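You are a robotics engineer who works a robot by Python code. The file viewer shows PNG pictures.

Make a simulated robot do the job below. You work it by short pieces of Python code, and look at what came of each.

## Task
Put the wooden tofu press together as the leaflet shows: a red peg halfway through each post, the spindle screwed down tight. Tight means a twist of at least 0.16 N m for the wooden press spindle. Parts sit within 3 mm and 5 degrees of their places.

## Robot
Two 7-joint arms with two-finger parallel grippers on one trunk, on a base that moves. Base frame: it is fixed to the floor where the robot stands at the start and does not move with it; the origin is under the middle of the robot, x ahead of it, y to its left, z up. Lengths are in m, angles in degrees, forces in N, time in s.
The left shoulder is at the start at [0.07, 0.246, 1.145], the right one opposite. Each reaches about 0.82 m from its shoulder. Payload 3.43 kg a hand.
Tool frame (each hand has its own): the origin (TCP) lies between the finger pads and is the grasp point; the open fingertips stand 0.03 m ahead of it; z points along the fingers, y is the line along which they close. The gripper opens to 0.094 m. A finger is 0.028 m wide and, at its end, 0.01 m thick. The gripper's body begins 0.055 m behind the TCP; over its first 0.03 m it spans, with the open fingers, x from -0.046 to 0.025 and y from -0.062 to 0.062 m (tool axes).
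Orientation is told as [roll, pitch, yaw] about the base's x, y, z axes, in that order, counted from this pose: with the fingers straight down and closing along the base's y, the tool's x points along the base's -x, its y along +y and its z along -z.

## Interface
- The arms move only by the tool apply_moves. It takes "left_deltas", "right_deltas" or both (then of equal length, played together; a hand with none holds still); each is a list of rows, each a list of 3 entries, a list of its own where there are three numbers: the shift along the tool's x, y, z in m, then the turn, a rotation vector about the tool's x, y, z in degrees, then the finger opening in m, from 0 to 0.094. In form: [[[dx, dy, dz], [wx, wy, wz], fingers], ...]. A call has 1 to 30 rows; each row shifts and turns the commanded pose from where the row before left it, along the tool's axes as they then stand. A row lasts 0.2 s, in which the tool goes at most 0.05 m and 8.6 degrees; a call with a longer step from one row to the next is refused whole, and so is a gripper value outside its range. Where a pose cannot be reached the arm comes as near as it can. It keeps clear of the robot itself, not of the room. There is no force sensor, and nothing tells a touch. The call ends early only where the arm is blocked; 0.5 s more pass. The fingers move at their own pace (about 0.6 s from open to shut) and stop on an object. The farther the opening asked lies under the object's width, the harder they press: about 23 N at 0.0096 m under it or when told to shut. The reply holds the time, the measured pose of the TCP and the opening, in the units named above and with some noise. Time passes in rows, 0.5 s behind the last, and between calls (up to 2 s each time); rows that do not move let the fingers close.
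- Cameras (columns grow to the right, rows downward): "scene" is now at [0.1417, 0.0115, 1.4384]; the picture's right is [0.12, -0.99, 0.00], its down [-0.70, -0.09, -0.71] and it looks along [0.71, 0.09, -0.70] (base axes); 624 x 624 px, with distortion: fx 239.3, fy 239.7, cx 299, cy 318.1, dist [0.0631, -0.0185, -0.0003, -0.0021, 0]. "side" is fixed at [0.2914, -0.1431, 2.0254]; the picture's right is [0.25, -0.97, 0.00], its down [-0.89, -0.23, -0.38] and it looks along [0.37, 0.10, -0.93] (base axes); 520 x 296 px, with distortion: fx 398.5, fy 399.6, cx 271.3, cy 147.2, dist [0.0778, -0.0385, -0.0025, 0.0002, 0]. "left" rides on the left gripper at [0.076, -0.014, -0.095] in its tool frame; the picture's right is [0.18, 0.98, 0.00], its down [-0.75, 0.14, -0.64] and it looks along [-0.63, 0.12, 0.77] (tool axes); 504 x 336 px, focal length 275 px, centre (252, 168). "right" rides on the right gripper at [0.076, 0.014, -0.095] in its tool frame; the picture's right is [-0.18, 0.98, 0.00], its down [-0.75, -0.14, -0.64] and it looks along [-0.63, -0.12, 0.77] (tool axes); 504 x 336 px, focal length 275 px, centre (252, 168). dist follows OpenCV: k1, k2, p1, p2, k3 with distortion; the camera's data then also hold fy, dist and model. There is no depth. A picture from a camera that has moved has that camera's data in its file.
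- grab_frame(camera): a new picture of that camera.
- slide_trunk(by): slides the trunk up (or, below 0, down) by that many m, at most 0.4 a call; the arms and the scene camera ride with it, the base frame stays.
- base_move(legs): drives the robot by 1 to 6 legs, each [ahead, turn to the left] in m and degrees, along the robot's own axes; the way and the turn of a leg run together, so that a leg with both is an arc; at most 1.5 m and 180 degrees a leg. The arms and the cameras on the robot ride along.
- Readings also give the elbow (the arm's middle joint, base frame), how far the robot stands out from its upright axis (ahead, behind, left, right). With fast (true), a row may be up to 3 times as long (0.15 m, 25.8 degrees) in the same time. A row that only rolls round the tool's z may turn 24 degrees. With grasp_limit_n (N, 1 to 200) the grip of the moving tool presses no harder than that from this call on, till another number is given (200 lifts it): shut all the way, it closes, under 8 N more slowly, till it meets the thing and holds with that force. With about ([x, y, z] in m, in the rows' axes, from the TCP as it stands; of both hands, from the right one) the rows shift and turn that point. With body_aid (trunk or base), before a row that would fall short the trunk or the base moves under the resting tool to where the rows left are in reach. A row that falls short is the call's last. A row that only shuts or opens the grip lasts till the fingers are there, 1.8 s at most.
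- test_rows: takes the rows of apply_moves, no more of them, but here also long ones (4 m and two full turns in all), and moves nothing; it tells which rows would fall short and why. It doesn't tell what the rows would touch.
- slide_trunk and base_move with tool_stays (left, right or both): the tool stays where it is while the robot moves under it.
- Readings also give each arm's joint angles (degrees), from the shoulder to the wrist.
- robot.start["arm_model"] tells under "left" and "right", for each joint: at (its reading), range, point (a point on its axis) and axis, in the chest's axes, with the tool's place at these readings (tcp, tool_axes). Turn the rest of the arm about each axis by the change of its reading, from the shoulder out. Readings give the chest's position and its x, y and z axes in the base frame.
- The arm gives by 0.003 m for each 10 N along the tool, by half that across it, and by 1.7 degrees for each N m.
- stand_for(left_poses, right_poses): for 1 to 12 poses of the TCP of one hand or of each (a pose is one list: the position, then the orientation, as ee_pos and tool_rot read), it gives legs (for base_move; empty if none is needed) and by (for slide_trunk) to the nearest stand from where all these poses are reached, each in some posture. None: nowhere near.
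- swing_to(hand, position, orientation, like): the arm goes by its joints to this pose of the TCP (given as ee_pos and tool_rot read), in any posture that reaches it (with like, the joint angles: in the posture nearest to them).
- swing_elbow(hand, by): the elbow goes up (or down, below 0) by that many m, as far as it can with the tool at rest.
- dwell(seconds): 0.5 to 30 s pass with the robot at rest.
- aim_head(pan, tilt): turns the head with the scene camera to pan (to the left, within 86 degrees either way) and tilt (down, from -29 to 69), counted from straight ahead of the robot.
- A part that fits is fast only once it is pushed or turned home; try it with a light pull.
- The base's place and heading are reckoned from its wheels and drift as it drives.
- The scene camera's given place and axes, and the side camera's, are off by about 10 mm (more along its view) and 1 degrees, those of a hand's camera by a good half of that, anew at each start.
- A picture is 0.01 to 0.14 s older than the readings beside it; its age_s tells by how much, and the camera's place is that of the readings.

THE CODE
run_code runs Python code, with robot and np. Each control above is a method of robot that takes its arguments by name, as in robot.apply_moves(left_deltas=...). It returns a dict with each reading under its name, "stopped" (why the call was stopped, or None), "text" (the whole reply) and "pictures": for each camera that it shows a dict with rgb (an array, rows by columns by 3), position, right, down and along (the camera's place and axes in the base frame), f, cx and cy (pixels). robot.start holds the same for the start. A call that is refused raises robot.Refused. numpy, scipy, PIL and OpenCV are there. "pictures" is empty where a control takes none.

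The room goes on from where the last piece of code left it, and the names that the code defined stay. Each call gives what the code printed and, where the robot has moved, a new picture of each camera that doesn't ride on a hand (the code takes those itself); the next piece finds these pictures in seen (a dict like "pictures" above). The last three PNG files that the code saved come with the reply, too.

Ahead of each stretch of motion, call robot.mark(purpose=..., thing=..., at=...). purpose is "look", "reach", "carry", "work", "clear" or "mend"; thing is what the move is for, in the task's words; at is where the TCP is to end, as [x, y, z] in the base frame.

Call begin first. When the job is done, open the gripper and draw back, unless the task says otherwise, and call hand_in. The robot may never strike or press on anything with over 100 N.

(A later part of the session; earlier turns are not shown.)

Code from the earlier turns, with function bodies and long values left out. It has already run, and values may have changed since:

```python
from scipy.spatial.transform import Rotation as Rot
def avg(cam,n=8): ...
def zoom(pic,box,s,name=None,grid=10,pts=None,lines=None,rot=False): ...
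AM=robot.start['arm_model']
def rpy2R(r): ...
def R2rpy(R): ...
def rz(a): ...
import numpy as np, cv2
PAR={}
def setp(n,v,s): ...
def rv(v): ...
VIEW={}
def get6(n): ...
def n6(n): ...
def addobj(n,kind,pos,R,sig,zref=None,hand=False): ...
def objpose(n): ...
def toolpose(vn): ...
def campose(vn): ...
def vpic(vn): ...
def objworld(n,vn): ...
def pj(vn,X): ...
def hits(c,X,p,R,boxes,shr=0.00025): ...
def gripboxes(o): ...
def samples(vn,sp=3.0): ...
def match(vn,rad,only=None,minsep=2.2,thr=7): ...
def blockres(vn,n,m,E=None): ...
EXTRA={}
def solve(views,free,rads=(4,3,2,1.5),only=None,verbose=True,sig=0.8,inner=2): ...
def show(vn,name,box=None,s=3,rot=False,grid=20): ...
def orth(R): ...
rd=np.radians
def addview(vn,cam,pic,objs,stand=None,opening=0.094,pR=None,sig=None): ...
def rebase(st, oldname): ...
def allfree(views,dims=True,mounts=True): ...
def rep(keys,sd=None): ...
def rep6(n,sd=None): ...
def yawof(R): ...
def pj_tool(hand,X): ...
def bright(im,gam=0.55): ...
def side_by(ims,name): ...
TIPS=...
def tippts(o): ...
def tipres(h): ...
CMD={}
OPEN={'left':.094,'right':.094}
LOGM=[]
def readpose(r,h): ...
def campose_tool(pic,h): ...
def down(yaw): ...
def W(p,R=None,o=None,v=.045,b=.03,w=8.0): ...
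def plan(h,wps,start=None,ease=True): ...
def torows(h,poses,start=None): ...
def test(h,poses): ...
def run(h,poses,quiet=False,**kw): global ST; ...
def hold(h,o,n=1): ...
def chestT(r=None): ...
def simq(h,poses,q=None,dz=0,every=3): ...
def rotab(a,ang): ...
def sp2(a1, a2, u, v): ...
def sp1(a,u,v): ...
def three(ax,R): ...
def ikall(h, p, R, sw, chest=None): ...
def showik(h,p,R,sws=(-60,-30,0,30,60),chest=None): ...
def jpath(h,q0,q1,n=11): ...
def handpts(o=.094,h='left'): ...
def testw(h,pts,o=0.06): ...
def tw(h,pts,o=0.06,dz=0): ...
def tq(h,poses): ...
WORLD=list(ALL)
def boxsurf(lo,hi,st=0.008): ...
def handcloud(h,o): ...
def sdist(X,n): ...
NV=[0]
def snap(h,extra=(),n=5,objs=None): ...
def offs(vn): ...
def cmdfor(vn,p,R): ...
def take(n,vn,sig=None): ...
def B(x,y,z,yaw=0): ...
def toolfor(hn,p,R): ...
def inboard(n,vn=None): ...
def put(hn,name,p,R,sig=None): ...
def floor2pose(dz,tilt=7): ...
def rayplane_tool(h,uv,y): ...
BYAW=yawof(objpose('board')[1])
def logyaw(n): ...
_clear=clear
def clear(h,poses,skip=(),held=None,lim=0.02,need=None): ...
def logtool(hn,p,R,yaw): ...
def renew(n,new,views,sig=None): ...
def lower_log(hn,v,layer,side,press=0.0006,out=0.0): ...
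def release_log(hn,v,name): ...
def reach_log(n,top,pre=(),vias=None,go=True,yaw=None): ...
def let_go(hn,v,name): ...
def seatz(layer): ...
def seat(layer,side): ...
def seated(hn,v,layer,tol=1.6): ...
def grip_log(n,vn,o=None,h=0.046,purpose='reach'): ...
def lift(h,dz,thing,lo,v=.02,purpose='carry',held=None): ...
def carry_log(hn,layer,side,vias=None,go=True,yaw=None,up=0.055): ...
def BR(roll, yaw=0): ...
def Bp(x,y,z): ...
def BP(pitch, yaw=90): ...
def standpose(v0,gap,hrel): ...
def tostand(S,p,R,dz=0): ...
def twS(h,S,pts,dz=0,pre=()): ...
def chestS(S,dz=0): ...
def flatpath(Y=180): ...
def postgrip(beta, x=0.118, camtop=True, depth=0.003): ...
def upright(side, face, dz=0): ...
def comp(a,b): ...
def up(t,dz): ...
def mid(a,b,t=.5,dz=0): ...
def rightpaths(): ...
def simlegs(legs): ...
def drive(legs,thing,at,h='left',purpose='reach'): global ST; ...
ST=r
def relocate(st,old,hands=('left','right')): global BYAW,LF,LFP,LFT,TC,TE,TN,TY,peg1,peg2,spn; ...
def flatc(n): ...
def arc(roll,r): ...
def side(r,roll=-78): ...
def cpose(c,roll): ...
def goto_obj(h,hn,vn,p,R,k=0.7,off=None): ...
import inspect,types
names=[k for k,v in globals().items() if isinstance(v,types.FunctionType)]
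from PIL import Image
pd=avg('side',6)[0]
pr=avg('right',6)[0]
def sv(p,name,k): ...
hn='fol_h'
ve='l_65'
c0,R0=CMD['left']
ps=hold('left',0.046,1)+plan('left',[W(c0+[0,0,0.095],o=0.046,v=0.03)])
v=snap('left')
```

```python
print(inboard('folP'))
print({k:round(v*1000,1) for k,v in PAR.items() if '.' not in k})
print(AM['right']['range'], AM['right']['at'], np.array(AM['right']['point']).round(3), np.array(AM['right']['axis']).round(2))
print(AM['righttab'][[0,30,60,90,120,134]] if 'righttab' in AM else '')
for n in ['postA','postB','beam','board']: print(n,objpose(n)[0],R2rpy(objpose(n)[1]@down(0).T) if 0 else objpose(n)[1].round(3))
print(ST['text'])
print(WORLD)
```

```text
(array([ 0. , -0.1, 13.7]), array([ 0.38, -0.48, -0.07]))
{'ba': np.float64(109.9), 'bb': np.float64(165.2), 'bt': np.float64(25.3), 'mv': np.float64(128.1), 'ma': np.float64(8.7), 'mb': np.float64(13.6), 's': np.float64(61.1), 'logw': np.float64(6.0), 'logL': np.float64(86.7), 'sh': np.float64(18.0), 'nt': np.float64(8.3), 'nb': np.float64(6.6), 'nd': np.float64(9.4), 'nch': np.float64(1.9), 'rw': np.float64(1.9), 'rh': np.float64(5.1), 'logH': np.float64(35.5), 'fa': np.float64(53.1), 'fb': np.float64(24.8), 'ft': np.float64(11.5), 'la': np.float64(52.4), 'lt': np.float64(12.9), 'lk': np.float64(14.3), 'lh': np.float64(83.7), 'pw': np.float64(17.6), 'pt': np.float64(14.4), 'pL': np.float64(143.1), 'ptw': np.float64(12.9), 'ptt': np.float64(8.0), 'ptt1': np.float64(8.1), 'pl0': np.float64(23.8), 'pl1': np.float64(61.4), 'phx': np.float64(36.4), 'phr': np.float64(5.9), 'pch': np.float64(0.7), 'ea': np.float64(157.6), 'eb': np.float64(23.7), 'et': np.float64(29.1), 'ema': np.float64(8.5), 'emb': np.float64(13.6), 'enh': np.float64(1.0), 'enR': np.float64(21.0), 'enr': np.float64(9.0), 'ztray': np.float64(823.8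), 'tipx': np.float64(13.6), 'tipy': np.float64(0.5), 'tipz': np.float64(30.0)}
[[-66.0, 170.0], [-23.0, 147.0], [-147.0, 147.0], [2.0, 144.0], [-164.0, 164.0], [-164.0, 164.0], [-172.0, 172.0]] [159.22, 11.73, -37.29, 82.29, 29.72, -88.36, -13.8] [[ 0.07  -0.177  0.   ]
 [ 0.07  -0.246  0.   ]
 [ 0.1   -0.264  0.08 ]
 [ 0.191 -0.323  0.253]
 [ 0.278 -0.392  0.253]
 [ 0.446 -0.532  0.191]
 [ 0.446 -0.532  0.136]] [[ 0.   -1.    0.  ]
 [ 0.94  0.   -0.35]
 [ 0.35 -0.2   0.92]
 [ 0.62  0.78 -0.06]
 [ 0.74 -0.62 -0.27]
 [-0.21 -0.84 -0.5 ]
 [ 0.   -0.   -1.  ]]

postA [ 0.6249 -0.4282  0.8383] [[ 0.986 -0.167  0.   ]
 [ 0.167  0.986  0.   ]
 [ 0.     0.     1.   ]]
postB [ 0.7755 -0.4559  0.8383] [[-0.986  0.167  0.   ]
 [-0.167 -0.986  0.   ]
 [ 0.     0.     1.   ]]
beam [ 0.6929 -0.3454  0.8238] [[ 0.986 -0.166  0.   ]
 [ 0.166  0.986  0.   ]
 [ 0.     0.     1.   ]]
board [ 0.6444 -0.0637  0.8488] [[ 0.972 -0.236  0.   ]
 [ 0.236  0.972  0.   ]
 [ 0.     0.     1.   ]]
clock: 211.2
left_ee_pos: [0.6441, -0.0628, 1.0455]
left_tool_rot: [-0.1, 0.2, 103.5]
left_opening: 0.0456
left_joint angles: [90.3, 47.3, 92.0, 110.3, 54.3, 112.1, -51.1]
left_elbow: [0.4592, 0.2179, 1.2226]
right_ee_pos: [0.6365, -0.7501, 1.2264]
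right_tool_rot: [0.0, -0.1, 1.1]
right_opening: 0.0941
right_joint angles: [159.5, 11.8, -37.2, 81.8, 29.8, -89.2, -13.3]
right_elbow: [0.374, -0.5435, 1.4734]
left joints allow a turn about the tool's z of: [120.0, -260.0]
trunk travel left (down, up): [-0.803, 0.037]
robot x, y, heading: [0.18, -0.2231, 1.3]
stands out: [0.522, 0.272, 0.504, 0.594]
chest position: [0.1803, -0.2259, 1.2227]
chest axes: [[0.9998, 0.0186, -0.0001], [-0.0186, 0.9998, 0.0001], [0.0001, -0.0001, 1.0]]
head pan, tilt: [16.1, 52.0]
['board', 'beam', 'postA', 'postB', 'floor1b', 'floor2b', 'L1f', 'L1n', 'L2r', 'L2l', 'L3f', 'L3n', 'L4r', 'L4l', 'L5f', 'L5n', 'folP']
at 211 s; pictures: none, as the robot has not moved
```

```python
MM=np.diag([1.,-1,1])
def mirr(S,p,R,dz=0):
    c,Rc=chestS(S,dz); pc=Rc.T@(np.array(p)-c); Rr=Rc.T@R; c0,R0=chestT()
    return c0+R0@(MM@pc),R0@MM@Rr@MM
def twM(S,pts,dz=0,o=0.05,full=False):
    poses=[(*mirr(S,p,R,dz),o) for p,R in pts]
    t=robot.test_rows(left_deltas=torows('left',poses))['text']; return t if full else t[:170]
def postpath(n,side,beta,sgn=1,x=0.118):
    G=postgrip(beta,x); pk=comp(objpose(n),G); pl=comp(upright(side,-1,0),G); hi=up(pl,0.15)
    a=up(pk,0.12)
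    if n=='postB':
        m=mid(a,(hi[0],hi[1]@rz(180)),.5,0.06); m=(m[0],m[1]@rz(90*sgn))
    else: m=mid(a,hi,.5,0.05)
    return [up(pk,0.1),pk,a,m,hi,pl]
S0=np.array(ST['robot x, y, heading'])
for hd in [1.3,10,17,24]:
    S=np.array([S0[0],S0[1],hd]); print('heading',hd)
    for beta in (30,45):
        for sg in (1,-1):
            print('  B->left',beta,sg,twM(S,postpath('postB',1,beta,sg)))
print(AM['lefttab'][[0,30,60,90,120,134]])
```

```text
heading 1.3
  B->left 30 1 left hand would fall short: row 5, 6 (row 5: the arm would meet the robot's body; short by 0.012 m and 4.0 degrees; no clear posture reaches the last pose from here; it d
  B->left 30 -1 left hand would fall short: row 5, 6 (row 5: joint 1, 7 at its end (1 is at the shoulder); short by 0.22 m and 76.0 degrees; no clear posture reaches the last pose from h
  B->left 45 1 left hand would fall short: row 5, 6 (row 5: the arm would meet the robot's body; short by 0.01 m and 3.0 degrees; no clear posture reaches the last pose from here; it do
  B->left 45 -1 left hand would fall short: row 5, 6 (row 5: joint 1, 7 at its end (1 is at the shoulder); short by 0.235 m and 80.0 degrees; no clear posture reaches the last pose from 
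heading 10
  B->left 30 1 left hand would fall short: row 4 (row 4: joint 4 at its end (1 is at the shoulder); short by 0.236 m and 70.0 degrees; another posture of the arm reaches the last pose; 
  B->left 30 -1 left hand would fall short: row 4, 5, 6 (row 4: joint 4 at its end (1 is at the shoulder); short by 0.245 m and 75.0 degrees; another posture of the arm reaches the last 
  B->left 45 1 left hand would fall short: row 1, 3, 4, 5 (row 1: joint 4 at its end (1 is at the shoulder); short by 0.037 m and 20.0 degrees; another posture of the arm reaches the la
  B->left 45 -1 left hand would fall short: row 1, 3, 4, 5, 6 (row 1: joint 4 at its end (1 is at the shoulder); short by 0.037 m and 20.0 degrees; another posture of the arm reaches the
heading 17
  B->left 30 1 left hand would fall short: row 3, 4, 5, 6 (row 3: joint 4 at its end (1 is at the shoulder); short by 0.008 m and 0.0 degrees; another posture of the arm reaches the las
  B->left 30 -1 left hand would fall short: row 3, 4, 5, 6 (row 3: joint 4 at its end (1 is at the shoulder); short by 0.008 m and 0.0 degrees; another posture of the arm reaches the las
  B->left 45 1 left hand would fall short: row 1, 2, 3, 4, 5 (row 1: joint 4 at its end (1 is at the shoulder); short by 0.095 m and 37.0 degrees; another posture of the arm reaches the
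  B->left 45 -1 left hand would fall short: row 1, 2, 3, 4, 5, 6 (row 1: joint 4 at its end (1 is at the shoulder); short by 0.095 m and 37.0 degrees; another posture of the arm reaches 
heading 24
  B->left 30 1 left hand would fall short: row 1, 2, 3, 4, 5, 6 (row 1: joint 4 at its end (1 is at the shoulder); short by 0.106 m and 31.0 degrees; another posture of the arm reaches 
  B->left 30 -1 left hand would fall short: row 1, 2, 3, 4, 5, 6 (row 1: joint 4 at its end (1 is at the shoulder); short by 0.106 m and 31.0 degrees; another posture of the arm reaches 
  B->left 45 1 left hand would fall short: row 1, 2, 3, 4, 5 (row 1: joint 4 at its end (1 is at the shoulder); short by 0.149 m and 45.0 degrees; another posture of the arm reaches the
  B->left 45 -1 left hand would fall short: row 1, 2, 3, 4, 5, 6 (row 1: joint 4 at its end (1 is at the shoulder); short by 0.149 m and 45.0 degrees; another posture of the arm reaches 
[0.6269 0.607  0.5459 0.4479 0.3201 0.2529]
at 211 s; pictures: scene, side
```

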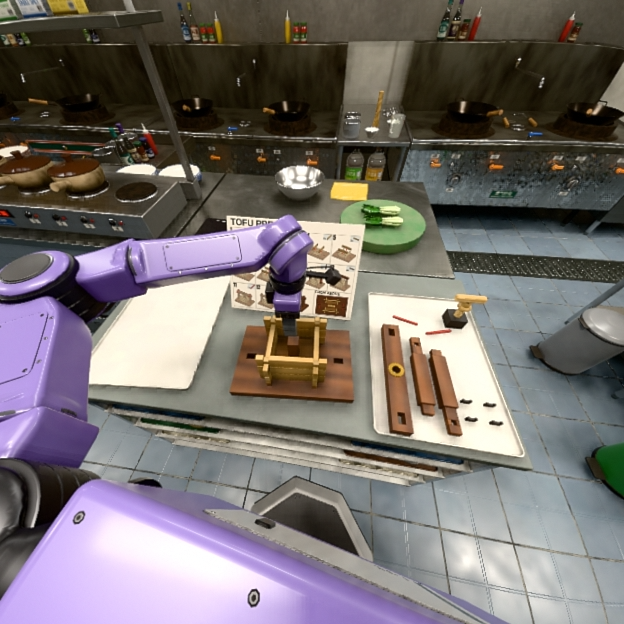

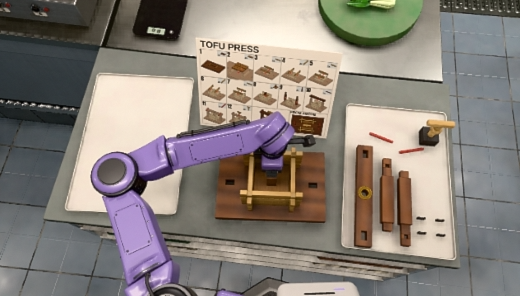

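```python
S=S0
for beta in (25,30,35):
    for sg in (1,-1):
        pts=postpath('postB',-1,beta,sg); pts[4]=up(pts[5],0.06); pts[3]=(0.5*(pts[2][0]+pts[4][0])+[0,0,0.03],pts[3][1])
        print('B->right',beta,sg,twM(S,pts))
def Apath(beta,x=0.118):
    G=postgrip(beta,x); pk=comp(objpose('postA'),G); pl=comp(upright(1,-1,0),G); hi=up(pl,0.14)
    a=up(pk,0.1); m=mid(a,hi,.4); m=(np.array([m[0][0],m[0][1],1.19]),m[1])
    return [a,pk,a,m,hi,pl]
for hd in [10,17,24,30]:
    S=np.array([S0[0],S0[1],hd]); print('heading',hd)
    for beta in (30,37):
        pts=Apath(beta)
        pre=[(np.array([0.72,-0.4,1.1]),down(hd-100)),(np.array([0.72,-0.4,1.1]),down(-170))]
        pre2=[(np.array([0.72,-0.4,1.1]),down(0)),(np.array([0.72,-0.4,1.1]),down(100))]
        print('  A->left -',beta,twM(S,pre+pts)); print('  A->left +',beta,twM(S,pre2+pts))
```

```text
B->right 25 1 every row is in reach
B->right 25 -1 left hand would fall short: row 5, 6 (row 5: the arm would meet the robot's body; short by 0.062 m and 41.0 degrees; another posture of the arm reaches the last pose; wit
B->right 30 1 every row is in reach
B->right 30 -1 left hand would fall short: row 5, 6 (row 5: the arm would meet the robot's body; short by 0.059 m and 39.0 degrees; another posture of the arm reaches the last pose; wit
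B->right 35 1 every row is in reach
B->right 35 -1 left hand would fall short: row 5, 6 (row 5: the arm would meet the robot's body; short by 0.055 m and 35.0 degrees; another posture of the arm reaches the last pose; wit
heading 10
  A->left - 30 left hand would fall short: row 7 (row 7: the arm would meet the robot's body; short by 0.061 m and 11.0 degrees; another posture of the arm reaches the last pose; with b
  A->left + 30 every row is in reach
  A->left - 37 left hand would fall short: row 7 (row 7: the arm would meet the robot's body; short by 0.051 m and 9.0 degrees; another posture of the arm reaches the last pose; with bo
  A->left + 37 every row is in reach
heading 17
  A->left - 30 left hand would fall short: row 1, 7 (row 1: joint 7 at its end (1 is at the shoulder); short by 0.008 m and 4.0 degrees; another posture of the arm reaches the last pose
  A->left + 30 every row is in reach
  A->left - 37 left hand would fall short: row 1, 7 (row 1: joint 7 at its end (1 is at the shoulder); short by 0.008 m and 4.0 degrees; another posture of the arm reaches the last pose
  A->left + 37 every row is in reach
heading 24
  A->left - 30 left hand would fall short: row 1, 2 (row 1: joint 1, 7 at its end (1 is at the shoulder); short by 0.019 m and 9.0 degrees; another posture of the arm reaches the last p
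  A->left + 30 every row is in reach
  A->left - 37 left hand would fall short: row 1, 2 (row 1: joint 1, 7 at its end (1 is at the shoulder); short by 0.019 m and 9.0 degrees; another posture of the arm reaches the last p
  A->left + 37 every row is in reach
heading 30
  A->left - 30 left hand would fall short: row 1, 2 (row 1: joint 7 at its end (1 is at the shoulder); short by 0.052 m and 19.0 degrees; another posture of the arm reaches the last pos
  A->left + 30 left hand would fall short: row 1, 2, 3, 4, 5, 6, 7, 8 (row 1: joint 7 at its end (1 is at the shoulder); short by 0.113 m and 69.0 degrees; another posture of the arm re
  A->left - 37 left hand would fall short: row 1, 2 (row 1: joint 7 at its end (1 is at the shoulder); short by 0.052 m and 19.0 degrees; another posture of the arm reaches the last pos
  A->left + 37 left hand would fall short: row 1, 2, 3, 4, 5, 6, 7, 8 (row 1: joint 7 at its end (1 is at the shoulder); short by 0.113 m and 69.0 degrees; another posture of the arm re
at 211 s; pictures: scene, side
```

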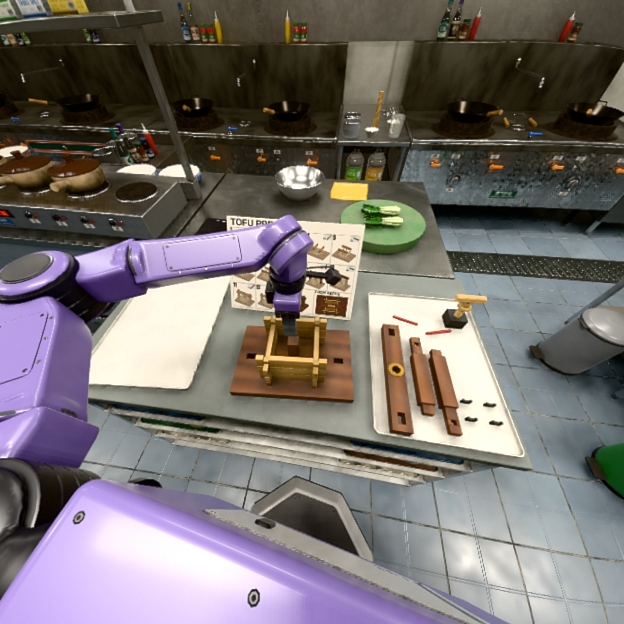

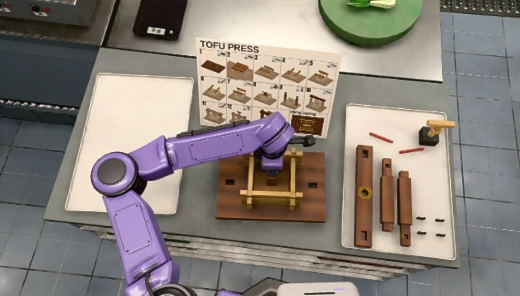

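```python
S1=np.array([S0[0],S0[1],20.])
G=postgrip(30)
keys=[('pickB',comp(objpose('postB'),G),S0),('placeR',comp(upright(-1,-1,0),G),S0),('placeR hi',comp(upright(-1,-1,0.06),G),S0),('pickA',comp(objpose('postA'),G),S1),('placeL',comp(upright(1,-1,0),G),S1),('placeL hi',comp(upright(1,-1,0.14),G),S1)]
for nm,(p,R),S in keys:
    print(nm,p.round(3)); showik('right',p,R,sws=(0,30,60,90),chest=chestS(S))
for sg in (1,-1):
    pts=postpath('postB',-1,30,sg); pts[4]=up(pts[5],0.06); pts[3]=(0.5*(pts[2][0]+pts[4][0])+[0,0,0.03],pts[3][1])
    print('real right arm',sg,tw('right',pts))
```

```text
pickB [ 0.644 -0.478  0.867]
   sw 0 [125.   5.  -4. 123. -24.  32.  -7.] m 21 elbow [ 0.51 -0.49  1.36]
   sw 30 [ 124.   33.    8.  123. -156.  -32.  135.] m 8 elbow [ 0.48 -0.62  1.34]
   sw 30 [124.  33.   8. 123.   7.  32. -61.] m 21 elbow [ 0.48 -0.62  1.34]
   sw 60 [ 111.   59.   29.  123. -135.  -45.   97.] m 21 elbow [ 0.42 -0.71  1.26]
   sw 60 [ 111.   59.   29.  123.   22.   45. -106.] m 21 elbow [ 0.42 -0.71  1.26]
   sw 90 [  46.   73.  102.  123. -127.  -62.   74.] m 21 elbow [ 0.35 -0.73  1.15]
   sw 90 [  46.   73.  102.  123.   19.   62. -139.] m 21 elbow [ 0.35 -0.73  1.15]
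placeR [ 0.646 -0.195  0.982]
   sw 30 [ 125.   -8.   40.  121. -127.  -76.  -11.] m 15 elbow [ 0.5  -0.4   1.37]
   sw 30 [125.  -8.  40. 121.  11.  76. 127.] m 15 elbow [ 0.5  -0.4   1.37]
   sw 60 [ 105.   11.   52.  121. -131.  -90.  -28.] m 23 elbow [ 0.54 -0.49  1.28]
   sw 60 [105.  11.  52. 121.  -4.  90.  99.] m 23 elbow [ 0.54 -0.49  1.28]
   sw 90 [  80.   24.   72.  121. -141.  -98.  -49.] m 23 elbow [ 0.53 -0.56  1.17]
   sw 90 [ 80.  24.  72. 121. -21.  98.  71.] m 23 elbow [ 0.53 -0.56  1.17]
placeR hi [ 0.646 -0.195  1.042]
   sw 30 [ 134.   -2.   45.  126. -122.  -71.  -19.] m 18 elbow [ 0.48 -0.43  1.41]
   sw 30 [134.  -2.  45. 126.  19.  71. 122.] m 18 elbow [ 0.48 -0.43  1.41]
   sw 60 [ 112.   15.   58.  126. -124.  -89.  -34.] m 18 elbow [ 0.53 -0.51  1.32]
   sw 60 [112.  15.  58. 126.   4.  89.  93.] m 18 elbow [ 0.53 -0.51  1.32]
   sw 90 [  84.   26.   79.  126. -131. -102.  -52.] m 18 elbow [ 0.53 -0.56  1.19]
   sw 90 [ 84.  26.  79. 126. -14. 102.  65.] m 18 elbow [ 0.53 -0.56  1.19]
pickA [ 0.756 -0.406  0.867]
   sw 0 [ 106.   15.   -4.   66.   21.  -82. -160.] m 12 elbow [ 0.62 -0.41  1.27]
   sw 0 [106.  15.  -4.  66. 154.  82. -27.] m 10 elbow [ 0.62 -0.41  1.27]
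   sw 30 [ 103.   32.   21.   66.   -8.  -88. -143.] m 29 elbow [ 0.61 -0.48  1.25]
   sw 30 [103.  32.  21.  66. 121.  88. -14.] m 43 elbow [ 0.61 -0.48  1.25]
   sw 60 [  90.   46.   55.   66.  -29. -103. -126.] m 46 elbow [ 0.6  -0.54  1.2 ]
   sw 60 [ 90.  46.  55.  66.  87. 103. -10.] m 61 elbow [ 0.6  -0.54  1.2 ]
   sw 90 [  64.   50.   98.   66.  -44. -124. -111.] m 40 elbow [ 0.58 -0.56  1.14]
   sw 90 [ 64.  50.  98.  66.  50. 124. -17.] m 40 elbow [ 0.58 -0.56  1.14]
placeL [0.586 0.054 0.982]
   sw 60 [ 100.  -16.   59.   92. -102. -105.  -20.] m 7 elbow [ 0.55 -0.24  1.25]
   sw 60 [100. -16.  59.  92.  11. 105.  94.] m 7 elbow [ 0.55 -0.24  1.25]
   sw 90 [  79.   -7.   75.   92. -117. -121.  -28.] m 16 elbow [ 0.57 -0.28  1.16]
   sw 90 [ 79.  -7.  75.  92. -20. 121.  69.] m 16 elbow [ 0.57 -0.28  1.16]
placeL hi [0.586 0.054 1.122]
   sw 30 [136. -18.  61.  98. -80. -86. -30.] m 5 elbow [ 0.48 -0.26  1.41]
   sw 30 [136. -18.  61.  98.  50.  86.  99.] m 5 elbow [ 0.48 -0.26  1.41]
   sw 60 [ 113.   -8.   74.   98.  -89. -112.  -28.] m 15 elbow [ 0.55 -0.28  1.33]
   sw 60 [113.  -8.  74.  98.  19. 112.  79.] m 15 elbow [ 0.55 -0.28  1.33]
   sw 90 [  90.   -5.   89.   98.  -99. -134.  -30.] m 18 elbow [ 0.58 -0.28  1.22]
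   sw 90 [ 90.  -5.  89.  98. -19. 134.  50.] m 18 elbow [ 0.58 -0.28  1.22]
real right arm 1 every row is in reach
real right arm -1 right hand would fall short: row 5, 6 (row 5: the arm would meet the robot's body; short by 0.09 m and 58.0 degrees; another posture of the arm reaches the last pose; with bod
at 211 s; pictures: scene, side
```

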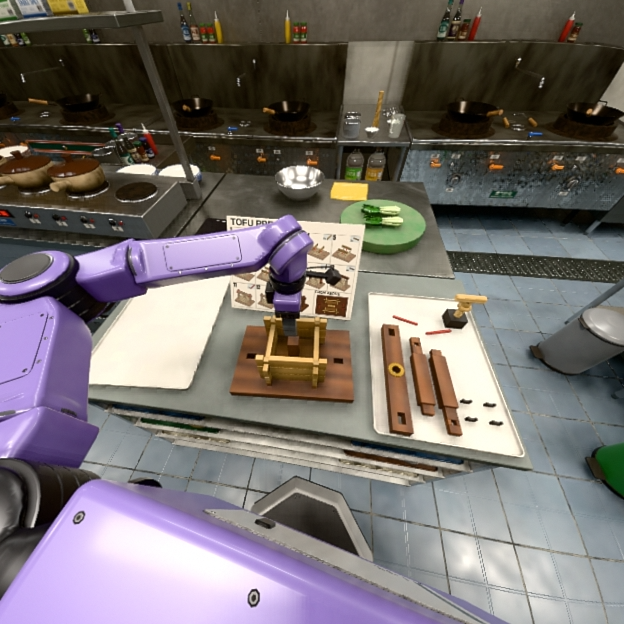

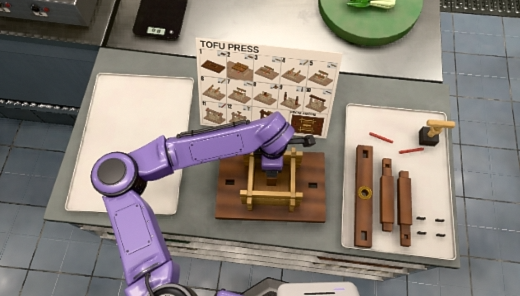

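```python
def Bpath(beta=30):
    pts=postpath('postB',-1,beta,1); pts[4]=up(pts[5],0.06); pts[3]=(0.5*(pts[2][0]+pts[4][0])+[0,0,0.03],pts[3][1]); return pts
def back(t,d,dz=0): return t[0]-d*t[1][:,2]+[0,0,dz],t[1]
bp=Bpath(); 
bc=objpose('beam')[0]
for hd in (18,21,24):
    S=np.array([S0[0],S0[1],hd]); T=lambda L:[tostand(S,p,R,0) for p,R in L]
    ap=Apath(30)
    base=[bp[0],bp[3],bp[4],bp[5],back(bp[5],0.04,0.03),(np.array([0.68,-0.3,1.1]),mid(bp[5],ap[0])[1])]
    ch=base+T(ap[:2]+ap[3:])
    print(hd,'A',tw('right',ch))
    ch2=[bp[0],bp[3],bp[4]]+T([ap[5],back(ap[5],0.04,0.06),(Bp(-0.06,0,0.3),mid(ap[5],(0*bc,down(189.5)))[1]),(bc+[0,0,0.28],down(189.5)),(bc+[0,0,0.04],down(189.5)),(bc+[0,0,0.28],down(189.5))])
    for Y in (103.6,283.6):
        c3=ch2+T([(Bp(0,0,0.26),down(Y)),(Bp(0,0,0.18),down(Y))])
        print(hd,'beam',Y,tw('right',c3))
```

```text
18 A right hand would fall short: row 10 (row 10: the arm would meet the other arm; short by 0.08 m and 15.0 degrees; another posture of the arm reaches the last pose; with body_ai
18 beam 103.6 every row is in reach
18 beam 283.6 every row is in reach
21 A right hand would fall short: row 10 (row 10: the arm would meet the other arm; short by 0.049 m and 9.0 degrees; another posture of the arm reaches the last pose; with body_ai
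21 beam 103.6 every row is in reach
21 beam 283.6 every row is in reach
24 A every row is in reach
24 beam 103.6 every row is in reach
24 beam 283.6 every row is in reach
at 211 s; pictures: scene, side
```

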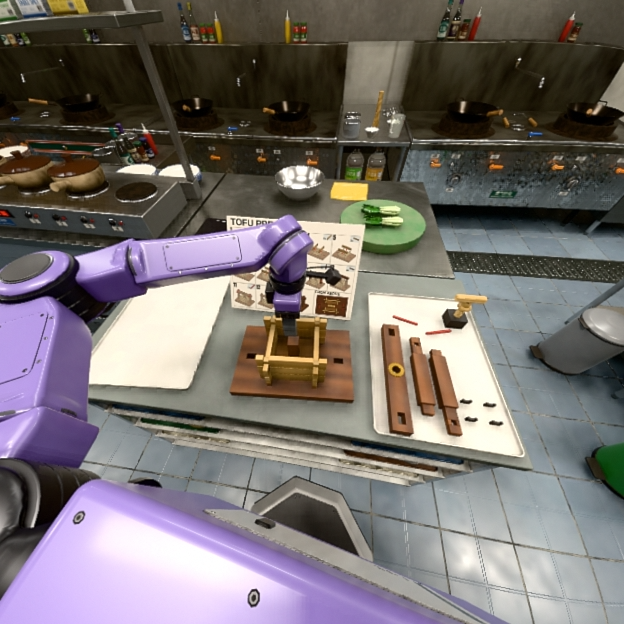

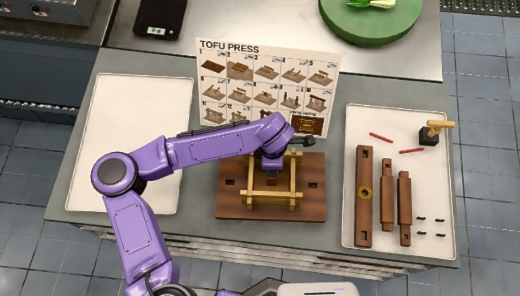

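```python
HD=23.0; TURN=HD-S0[2]
Rb=rz(BYAW); a=rd(3)
zt=Rb@np.array([0,-np.cos(a),-np.sin(a)]); xt=Rb@np.array([0,-np.sin(a),np.cos(a)]); Rpk=np.c_[xt,np.cross(zt,xt),zt]
Rpk=rz(-4)@Rpk
ppk=Bp(0.01,0.285,0.245)
o2=np.array([S0[0],S0[1],0]); Q=rz(-TURN); ppre=Q@(ppk-o2)+o2; Rpre=Q@Rpk
for nm,X in [('Ltop',Bp(0,.128,.2045)),('Lmort',Bp(0,.128,0)),('Rtop',Bp(0,-.128,.2045)),('Rhole',Bp(0,-.128,.18)),('nut',Bp(0,0,.172)),('Lpeg+',Bp(.07,.128,.18)),('Lpeg-',Bp(-.07,.128,.18))]:
    print(nm,np.round(pj_tool('left',(Rpk.T@(X-ppk))[None]),0))
print('tips',np.round(pj_tool('left',np.array([[.014,.047,.03],[.014,-.047,.03],[.025,0,-.055]])),0))
print(ppre)
c0,R0=CMD['left']
psL=plan('left',[W(ppre,Rpre,o=0.094,v=0.03,w=8)])
print(len(psL),tq('left',psL)); clear('left',psL)
showik('left',ppre,Rpre,sws=(-120,-90,-60))
```

```text
Ltop [[249.  89.]]
Lmort [[225. 218.]]
Rtop [[240.  12.]]
Rhole [[238.  28.]]
nut [[240.  65.]]
Lpeg+ [[173. 103.]]
Lpeg- [[311. 119.]]
tips [[359. 129.]
 [166.  98.]
 [294. 264.]]
[0.7202 0.0341 1.0938]
13 every row is in reach
clearance {}
   sw -120 [  50.   45.  139.   63.    7. -122.  135.] m 8 elbow [0.42 0.22 1.1 ]
   sw -120 [  50.   45.  139.   63.  103.  122. -129.] m 8 elbow [0.42 0.22 1.1 ]
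   sw -90 [  73.   53.   97.   63.   28. -114.  117.] m 50 elbow [0.43 0.24 1.17]
   sw -90 [  73.   53.   97.   63.  133.  114. -138.] m 31 elbow [0.43 0.24 1.17]
   sw -60 [  98.   49.   52.   63.   54. -115.  103.] m 49 elbow [0.45 0.23 1.24]
   sw -60 [  98.   49.   52.   63.  158.  115. -153.] m 6 elbow [0.45 0.23 1.24]
at 211 s; pictures: scene, side
```

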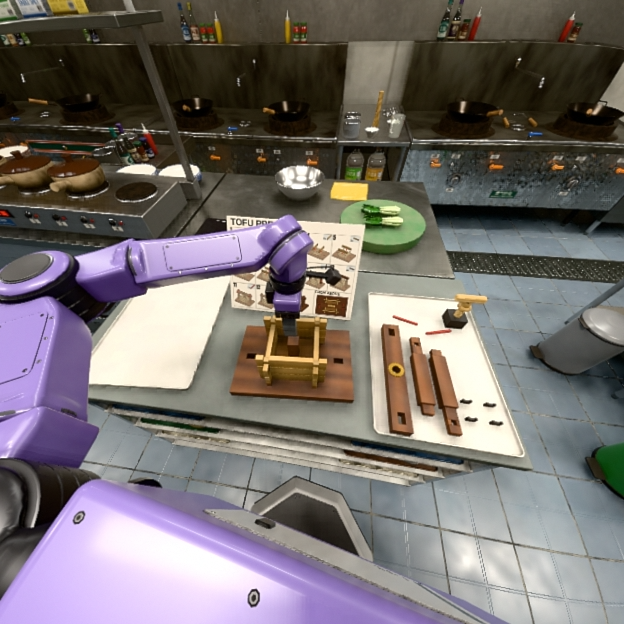

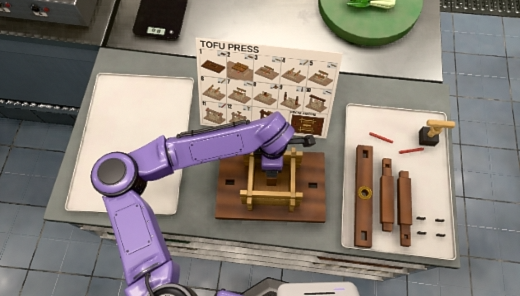

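```python
def run2(psl,psr):
    global ST
    n=max(len(psl),len(psr)); psl=psl+[psl[-1]]*(n-len(psl)); psr=psr+[psr[-1]]*(n-len(psr)); assert n<=30
    t=robot.test_rows(left_deltas=torows('left',psl),right_deltas=torows('right',psr))['text']; print(t[:200]); assert t.startswith('every')
    r=robot.apply_moves(left_deltas=torows('left',psl),right_deltas=torows('right',psr)); ST=r
    for h,ps in (('left',psl),('right',psr)):
        CMD[h]=(ps[-1][0],ps[-1][1]); OPEN[h]=ps[-1][2]; p,R=readpose(r,h)
        print(h,p,'err',((p-CMD[h][0])*1000).round(1),np.degrees(Rot.from_matrix(R@CMD[h][1].T).as_rotvec()).round(2),r[h+'_joint angles'],r[h+'_opening'])
    print(r['stopped'],r['chest position']); assert not r['stopped']
G=postgrip(30); pkB=comp(objpose('postB'),G); pre=back(pkB,0.02,0.055)
psR=plan('right',[W(pre[0]+[-0.01,-0.03,0.09],mid(CMD['right'],pre,0.8)[1],o=0.094,v=0.04,b=0.06),W(pre[0],pre[1],o=0.042,v=0.03)])
print(len(psR)); clear('right',psR)
robot.mark(purpose='reach',thing='post',at=[float(x) for x in pre[0]])
run2(psL,psR)
vr=snap('right'); vl=snap('left')
show(vr,'a.png',s=2); show(vl,'b.png',s=2)
```

```text
12
clearance {}
every row is in reach
left [0.7198 0.0347 1.0946] err [-0.4  0.6  0.8] [ 21.18 101.05   5.73] [61.0, 51.1, 117.7, 63.1, 120.2, 116.2, -133.4] 0.094
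right [ 0.6329 -0.4818  0.9392] err [-1.6 -2.  -0.4] [-51.34  -8.4   89.59] [141.9, 24.3, 0.9, 132.4, 10.4, 24.4, -51.2] 0.0425
None [0.1813, -0.2253, 1.2232]
r_67 reading-cmd [-1.6 -2.  -0.4] cam-cmd [-1.  -0.7 -1.1] [-0.    0.02 -0.  ]
l_68 reading-cmd [-0.4  0.6  0.8] cam-cmd [-0.7  1.5  0.6] [-0.15 -0.16 -0.13]
at 214 s; pictures: scene, side, a.png, b.png
```

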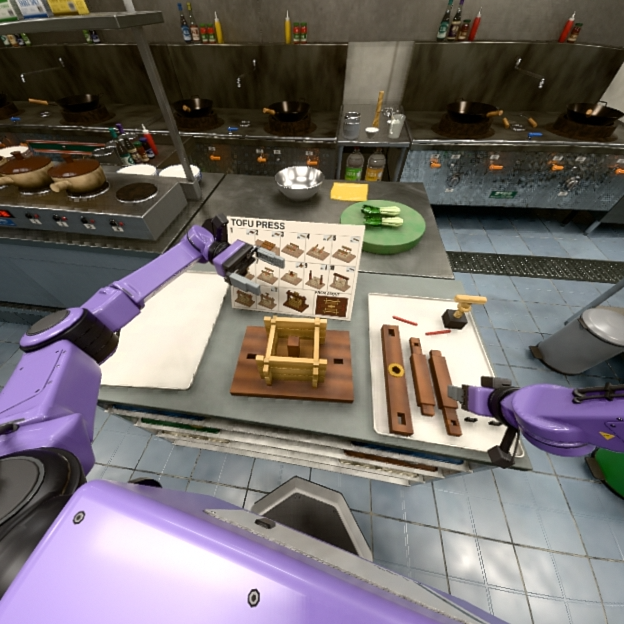

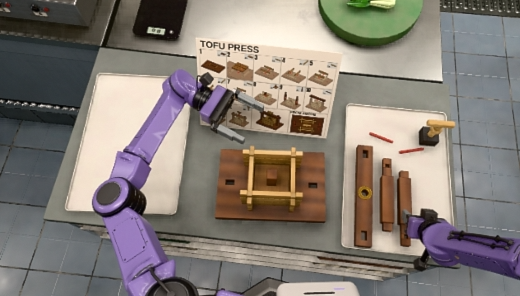

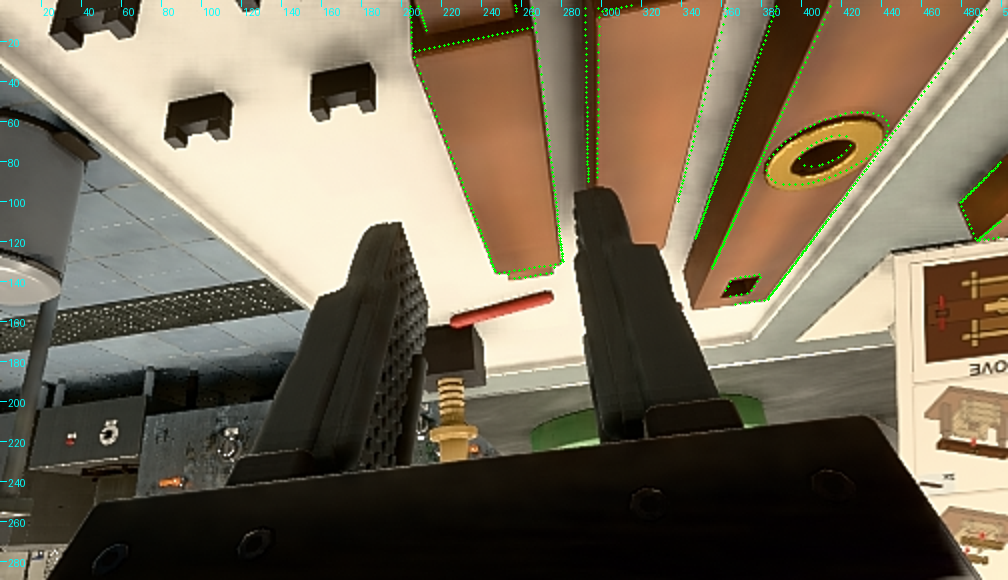

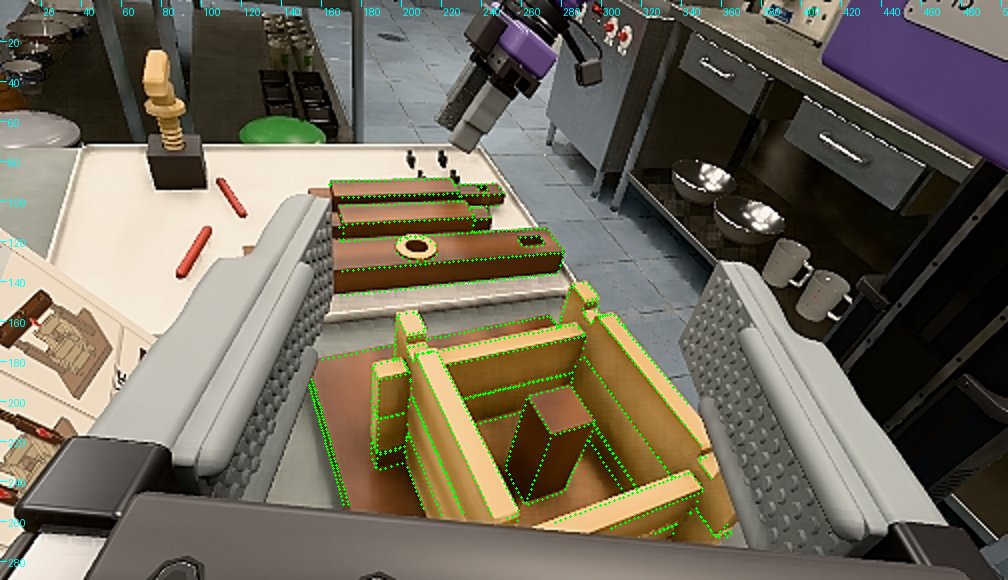

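```python
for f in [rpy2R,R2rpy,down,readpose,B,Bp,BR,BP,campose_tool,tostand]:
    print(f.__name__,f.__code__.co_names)
print(R0)
glob=set()
for k in names:
    f=globals()[k]
    if isinstance(f,types.FunctionType) and f.__module__ in (None,'__main__',W.__module__):
        def nm(c):
            s=set(c.co_names)
            for x in c.co_consts:
                if isinstance(x,types.CodeType): s|=nm(x)
            return s
        glob|={n for n in nm(f.__code__) if n in globals() and not callable(globals()[n])}
print(sorted(glob))
print({k:callable(globals()[k]) for k in names if not callable(globals()[k])})
```

```text
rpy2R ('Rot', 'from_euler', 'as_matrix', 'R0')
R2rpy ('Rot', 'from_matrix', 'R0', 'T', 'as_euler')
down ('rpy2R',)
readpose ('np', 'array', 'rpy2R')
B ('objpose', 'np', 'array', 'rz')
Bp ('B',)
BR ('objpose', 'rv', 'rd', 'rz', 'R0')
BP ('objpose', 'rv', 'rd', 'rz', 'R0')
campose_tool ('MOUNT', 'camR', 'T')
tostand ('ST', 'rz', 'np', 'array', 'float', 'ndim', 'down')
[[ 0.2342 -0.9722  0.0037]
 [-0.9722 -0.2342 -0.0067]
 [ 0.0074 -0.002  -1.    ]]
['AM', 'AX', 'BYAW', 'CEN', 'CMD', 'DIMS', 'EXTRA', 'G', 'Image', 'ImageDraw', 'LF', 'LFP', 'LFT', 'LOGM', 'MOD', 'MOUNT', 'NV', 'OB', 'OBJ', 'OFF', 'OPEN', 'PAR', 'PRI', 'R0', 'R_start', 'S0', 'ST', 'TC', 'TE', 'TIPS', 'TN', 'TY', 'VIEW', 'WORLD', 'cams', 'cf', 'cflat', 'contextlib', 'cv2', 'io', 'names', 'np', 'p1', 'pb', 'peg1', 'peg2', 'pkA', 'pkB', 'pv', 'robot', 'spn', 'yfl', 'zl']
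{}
at 214 s; pictures: none, as the robot has not moved
```

```python
R0=np.diag([-1.,1,-1])
print(R2rpy(CMD['right'][1]),ST['right_tool_rot'])
sn='scene_69'; NV[0]=69
addview(sn,'scene',avg('scene',6)[0],WORLD,sig=[.001]*3+[rd(.1)]*3)
vs=[vr,vl,sn]
print([ (k,VIEW[k]['cam']) for k in VIEW if VIEW[k]['cam']=='right'], TIPS.keys() if isinstance(TIPS,dict) else TIPS, EXTRA)
rep6('Mright')
solve(vs,sum([n6(x) for x in vs+['postA','postB','beam']],[]),rads=(4,3,2,1.5))
for x in vs+['postA','postB','beam']: rep6(x)
show(vr,'a.png',box=(150,0,400,250),s=4)
```

```text
[ -0.     -30.       9.6345] [0.0, -29.8, 9.7]
[('right0', 'right'), ('r_44', 'right'), ('r_67', 'right')] dict_keys(['left', 'right']) {'tipleft': (<function <lambda> at 0x7fc796b6ba60>, ['Mleft.x', 'Mleft.y', 'Mleft.z', 'Mleft.a', 'Mleft.b', 'Mleft.c', 'tipx', 'tipy', 'tipz']), 'tipright': (<function <lambda> at 0x7fc796b6bb00>, ['Mright.x', 'Mright.y', 'Mright.z', 'Mright.a', 'Mright.b', 'Mright.c', 'tipx', 'tipy', 'tipz'])}
Mright [-0.69  1.69  0.23] [-0.14 -0.31 -0.48] 
{'r_67': (562, 0.14), 'l_68': (777, 0.17), 'scene_69': (691, 0.13)}
r_67 [-1.55  0.58 -0.05] [ 0.03  0.01 -0.02] 
l_68 [-0.15  1.57  0.09] [0.06 0.01 0.04] 
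scene_69 [-0.17 -0.02  0.25] [-0.01  0.01  0.03] 
postA [0.49 0.1  3.62] [ 0.    0.   -0.09] 
postB [0.34 0.22 3.79] [ 0.    0.   -0.02] 
beam [-0.29 -0.18  0.  ] [ 0.  0. -0.]
at 214 s; pictures: a.png
```

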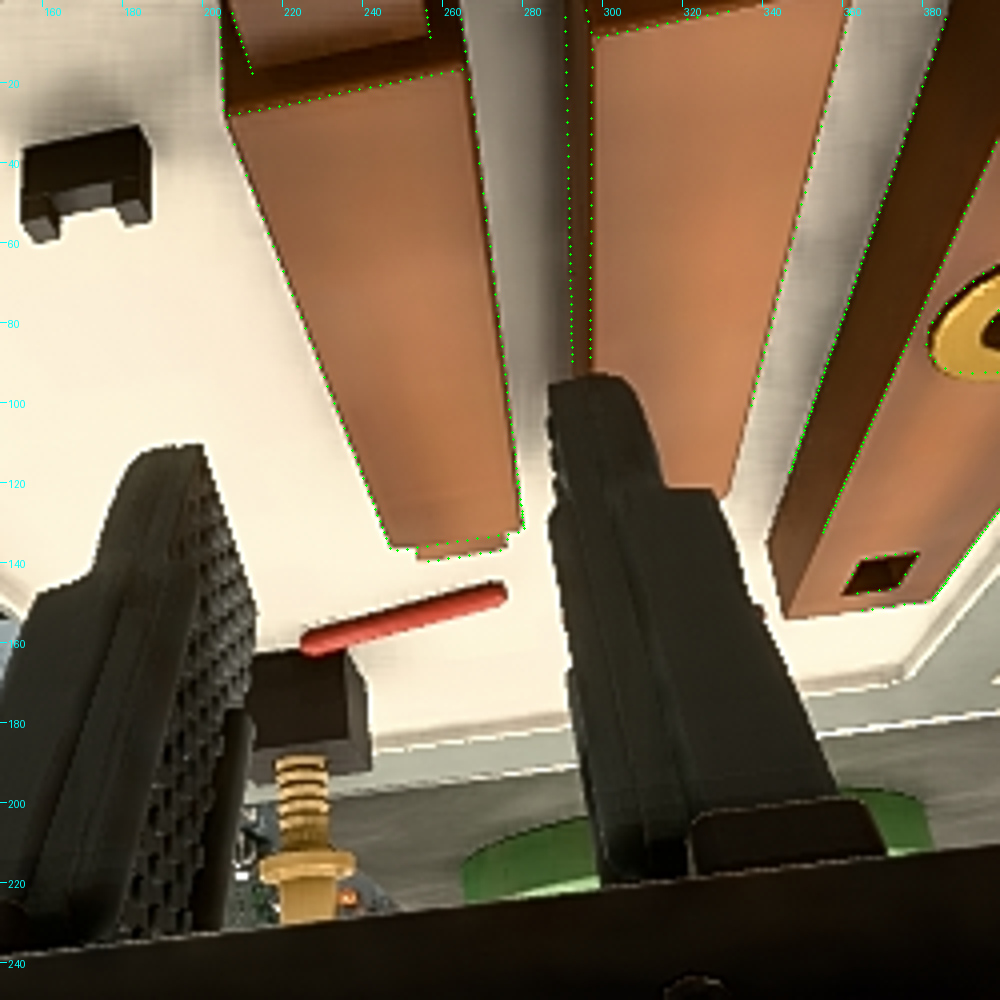

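```python
print(TIPS['right'])
pic=VIEW[vr]['pic']; o=0.042
uv=pj_tool('right',tippts(o)); print(uv.round(1),ST['right_opening'])
b=dict(pic); b['rgb']=bright(pic['rgb'],0.45)
a1=zoom(b,(170,95,230,175),10,pts=uv); a2=zoom(b,(270,80,330,160),10,pts=uv)
side_by([a1,a2],'a.png')
allv=['right0','r_44',vr,vl,sn]
print([v for v in VIEW if VIEW[v]['cam']=='left'][-8:])
```

```text
[(0.094, [(152.0, 118.5), (170.6, 158.5), (340.0, 86.7), (338.7, 135.5)])]
[[200.4 110.4]
 [214.6 152.7]
 [285.5  96.3]
 [290.4 141.6]] 0.0425
['l_60', 'l_61', 'l_62', 'l_63', 'l_64', 'l_65', 'l_66', 'l_68']
at 214 s; pictures: a.png
```

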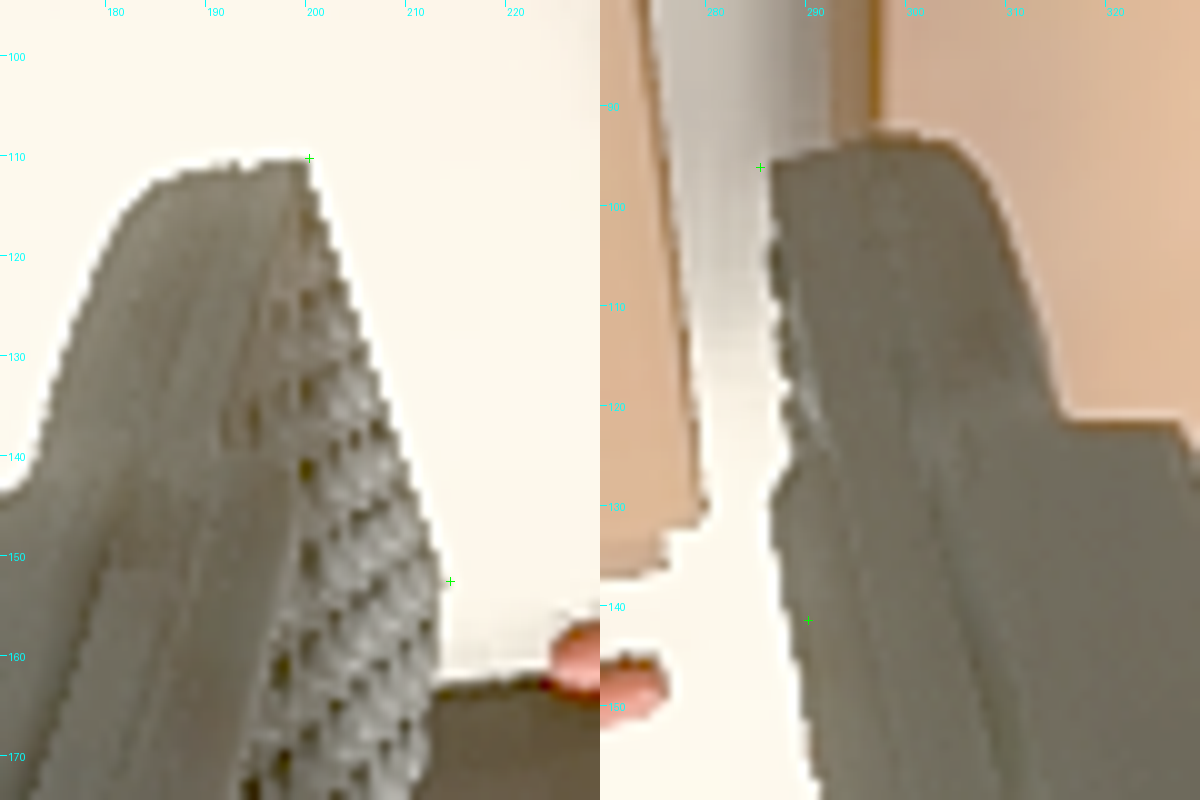

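```python
TIPS['right'].append((0.0425,[(200.2,110.4),None,(286.4,95.6),None]))
vs=[vr,vl,sn]
solve(vs,sum([n6(x) for x in vs+['postA','postB','beam','Mright']],[]),rads=(2,1.5))
rep6('Mright'); rep6(vr); 
dp,dR=offs(vr); print('actual-cmd',(dp*1000).round(1),np.degrees(Rot.from_matrix(dR).as_rotvec()).round(2))
tp,tR=toolpose(vr); p,R=objpose('postB'); print('tool in post',(R.T@(tp-p)*1000).round(1))
print([ (np.round((l[2]-l[1][0])*1000,1)) for l in LOGM if l[0]=='right'])
bp=Bpath(); bc=objpose('beam')[0]
for hd in (23,):
    S=np.array([S0[0],S0[1],hd]); T=lambda L:[tostand(S,p,R,0) for p,R in L]
    ap=Apath(30)
    base=[bp[1],bp[2],bp[3],bp[4],bp[5],back(bp[5],0.04,0.03),(np.array([0.68,-0.3,1.1]),mid(bp[5],ap[0])[1])]
    print(hd,'B',tw('right',base))
    print(hd,'A',tw('right',base+T(ap[:2]+ap[3:])))
    ch2=[bp[3],bp[4]]+T([back(ap[5],0.04,0.06),(Bp(-0.06,0,0.3),mid(ap[5],(0*bc,down(189.5)))[1]),(bc+[0,0,0.28],down(189.5)),(bc+[0,0,0.04],down(189.5)),(bc+[0,0,0.28],down(189.5))])
    for Y in (103.6,283.6):
        c3=ch2+T([(Bp(0,0,0.26),down(Y)),(Bp(0,0,0.18),down(Y))])
        print(hd,'beam',Y,tw('right',c3))
```

```text
{'r_67': (559, 0.14), 'l_68': (779, 0.17), 'scene_69': (688, 0.13)}
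Mright [-0.76  1.64 -0.  ] [-0.19 -0.27 -0.39] 
r_67 [-1.58  0.51 -0.23] [ 0.01  0.   -0.01] 
actual-cmd [-2.9 -0.9 -1. ] [ 0.01  0.02 -0.01]
tool in post [146.2   0.5 100.1]
[]
23 B every row is in reach
23 A every row is in reach
23 beam 103.6 every row is in reach
23 beam 283.6 every row is in reach
at 214 s; pictures: scene, side
```

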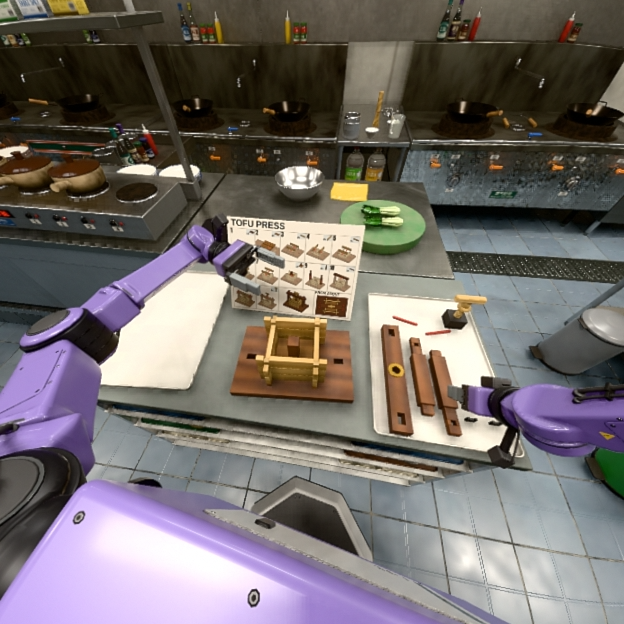

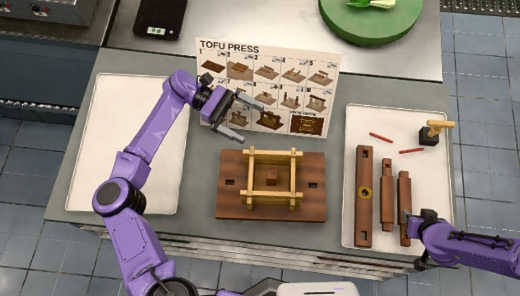

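```python
G=postgrip(30,0.118,True,0.0025); pkB=comp(objpose('postB'),G)
tgt=pkB[0]-0.8*dp
ps=plan('right',[W(tgt+[0,0,0.03],pkB[1],o=0.042,v=0.025,b=0.015),W(tgt,pkB[1],v=0.014)])
print(len(ps),tq('right',ps)); clear('right',[(p+0.8*dp,R,o) for p,R,o in ps])
robot.mark(purpose='reach',thing='post',at=[float(x) for x in tgt])
run('right',ps)
v2=snap('right'); solve([v2],n6(v2),rads=(4,3,2,1.5))
tp,tR=toolpose(v2); p,R=objpose('postB'); print('tool in post',(R.T@(tp-p)*1000).round(1),G[0]*1000,offs(v2)[0]*1000)
show(v2,'a.png',s=2)
```

```text
5 every row is in reach
clearance {'hand/postA': (0.3, 4), 'hand/postB': (3.4, 3), 'hand/tray': (10.2, 4)}
t 216.0 right [ 0.6448 -0.4781  0.8681] err mm [-2.1 -0.9  0.3] deg [-0.02  0.1  -0.18] open 0.0425 q [124.5, 27.2, 6.3, 122.7, 2.5, 31.1, -51.1] chest z 1.2232 
r_70 reading-cmd [-2.1 -0.9  0.3] cam-cmd [-0.9 -0.8 -0.9] [0.04 0.15 0.01]
{'r_70': (555, 0.28)}
tool in post [133.2   0.9  28.8] [133.       0.      28.4808] [-2.3687 -1.5874 -0.4324]
at 216 s; pictures: scene, side, a.png
```

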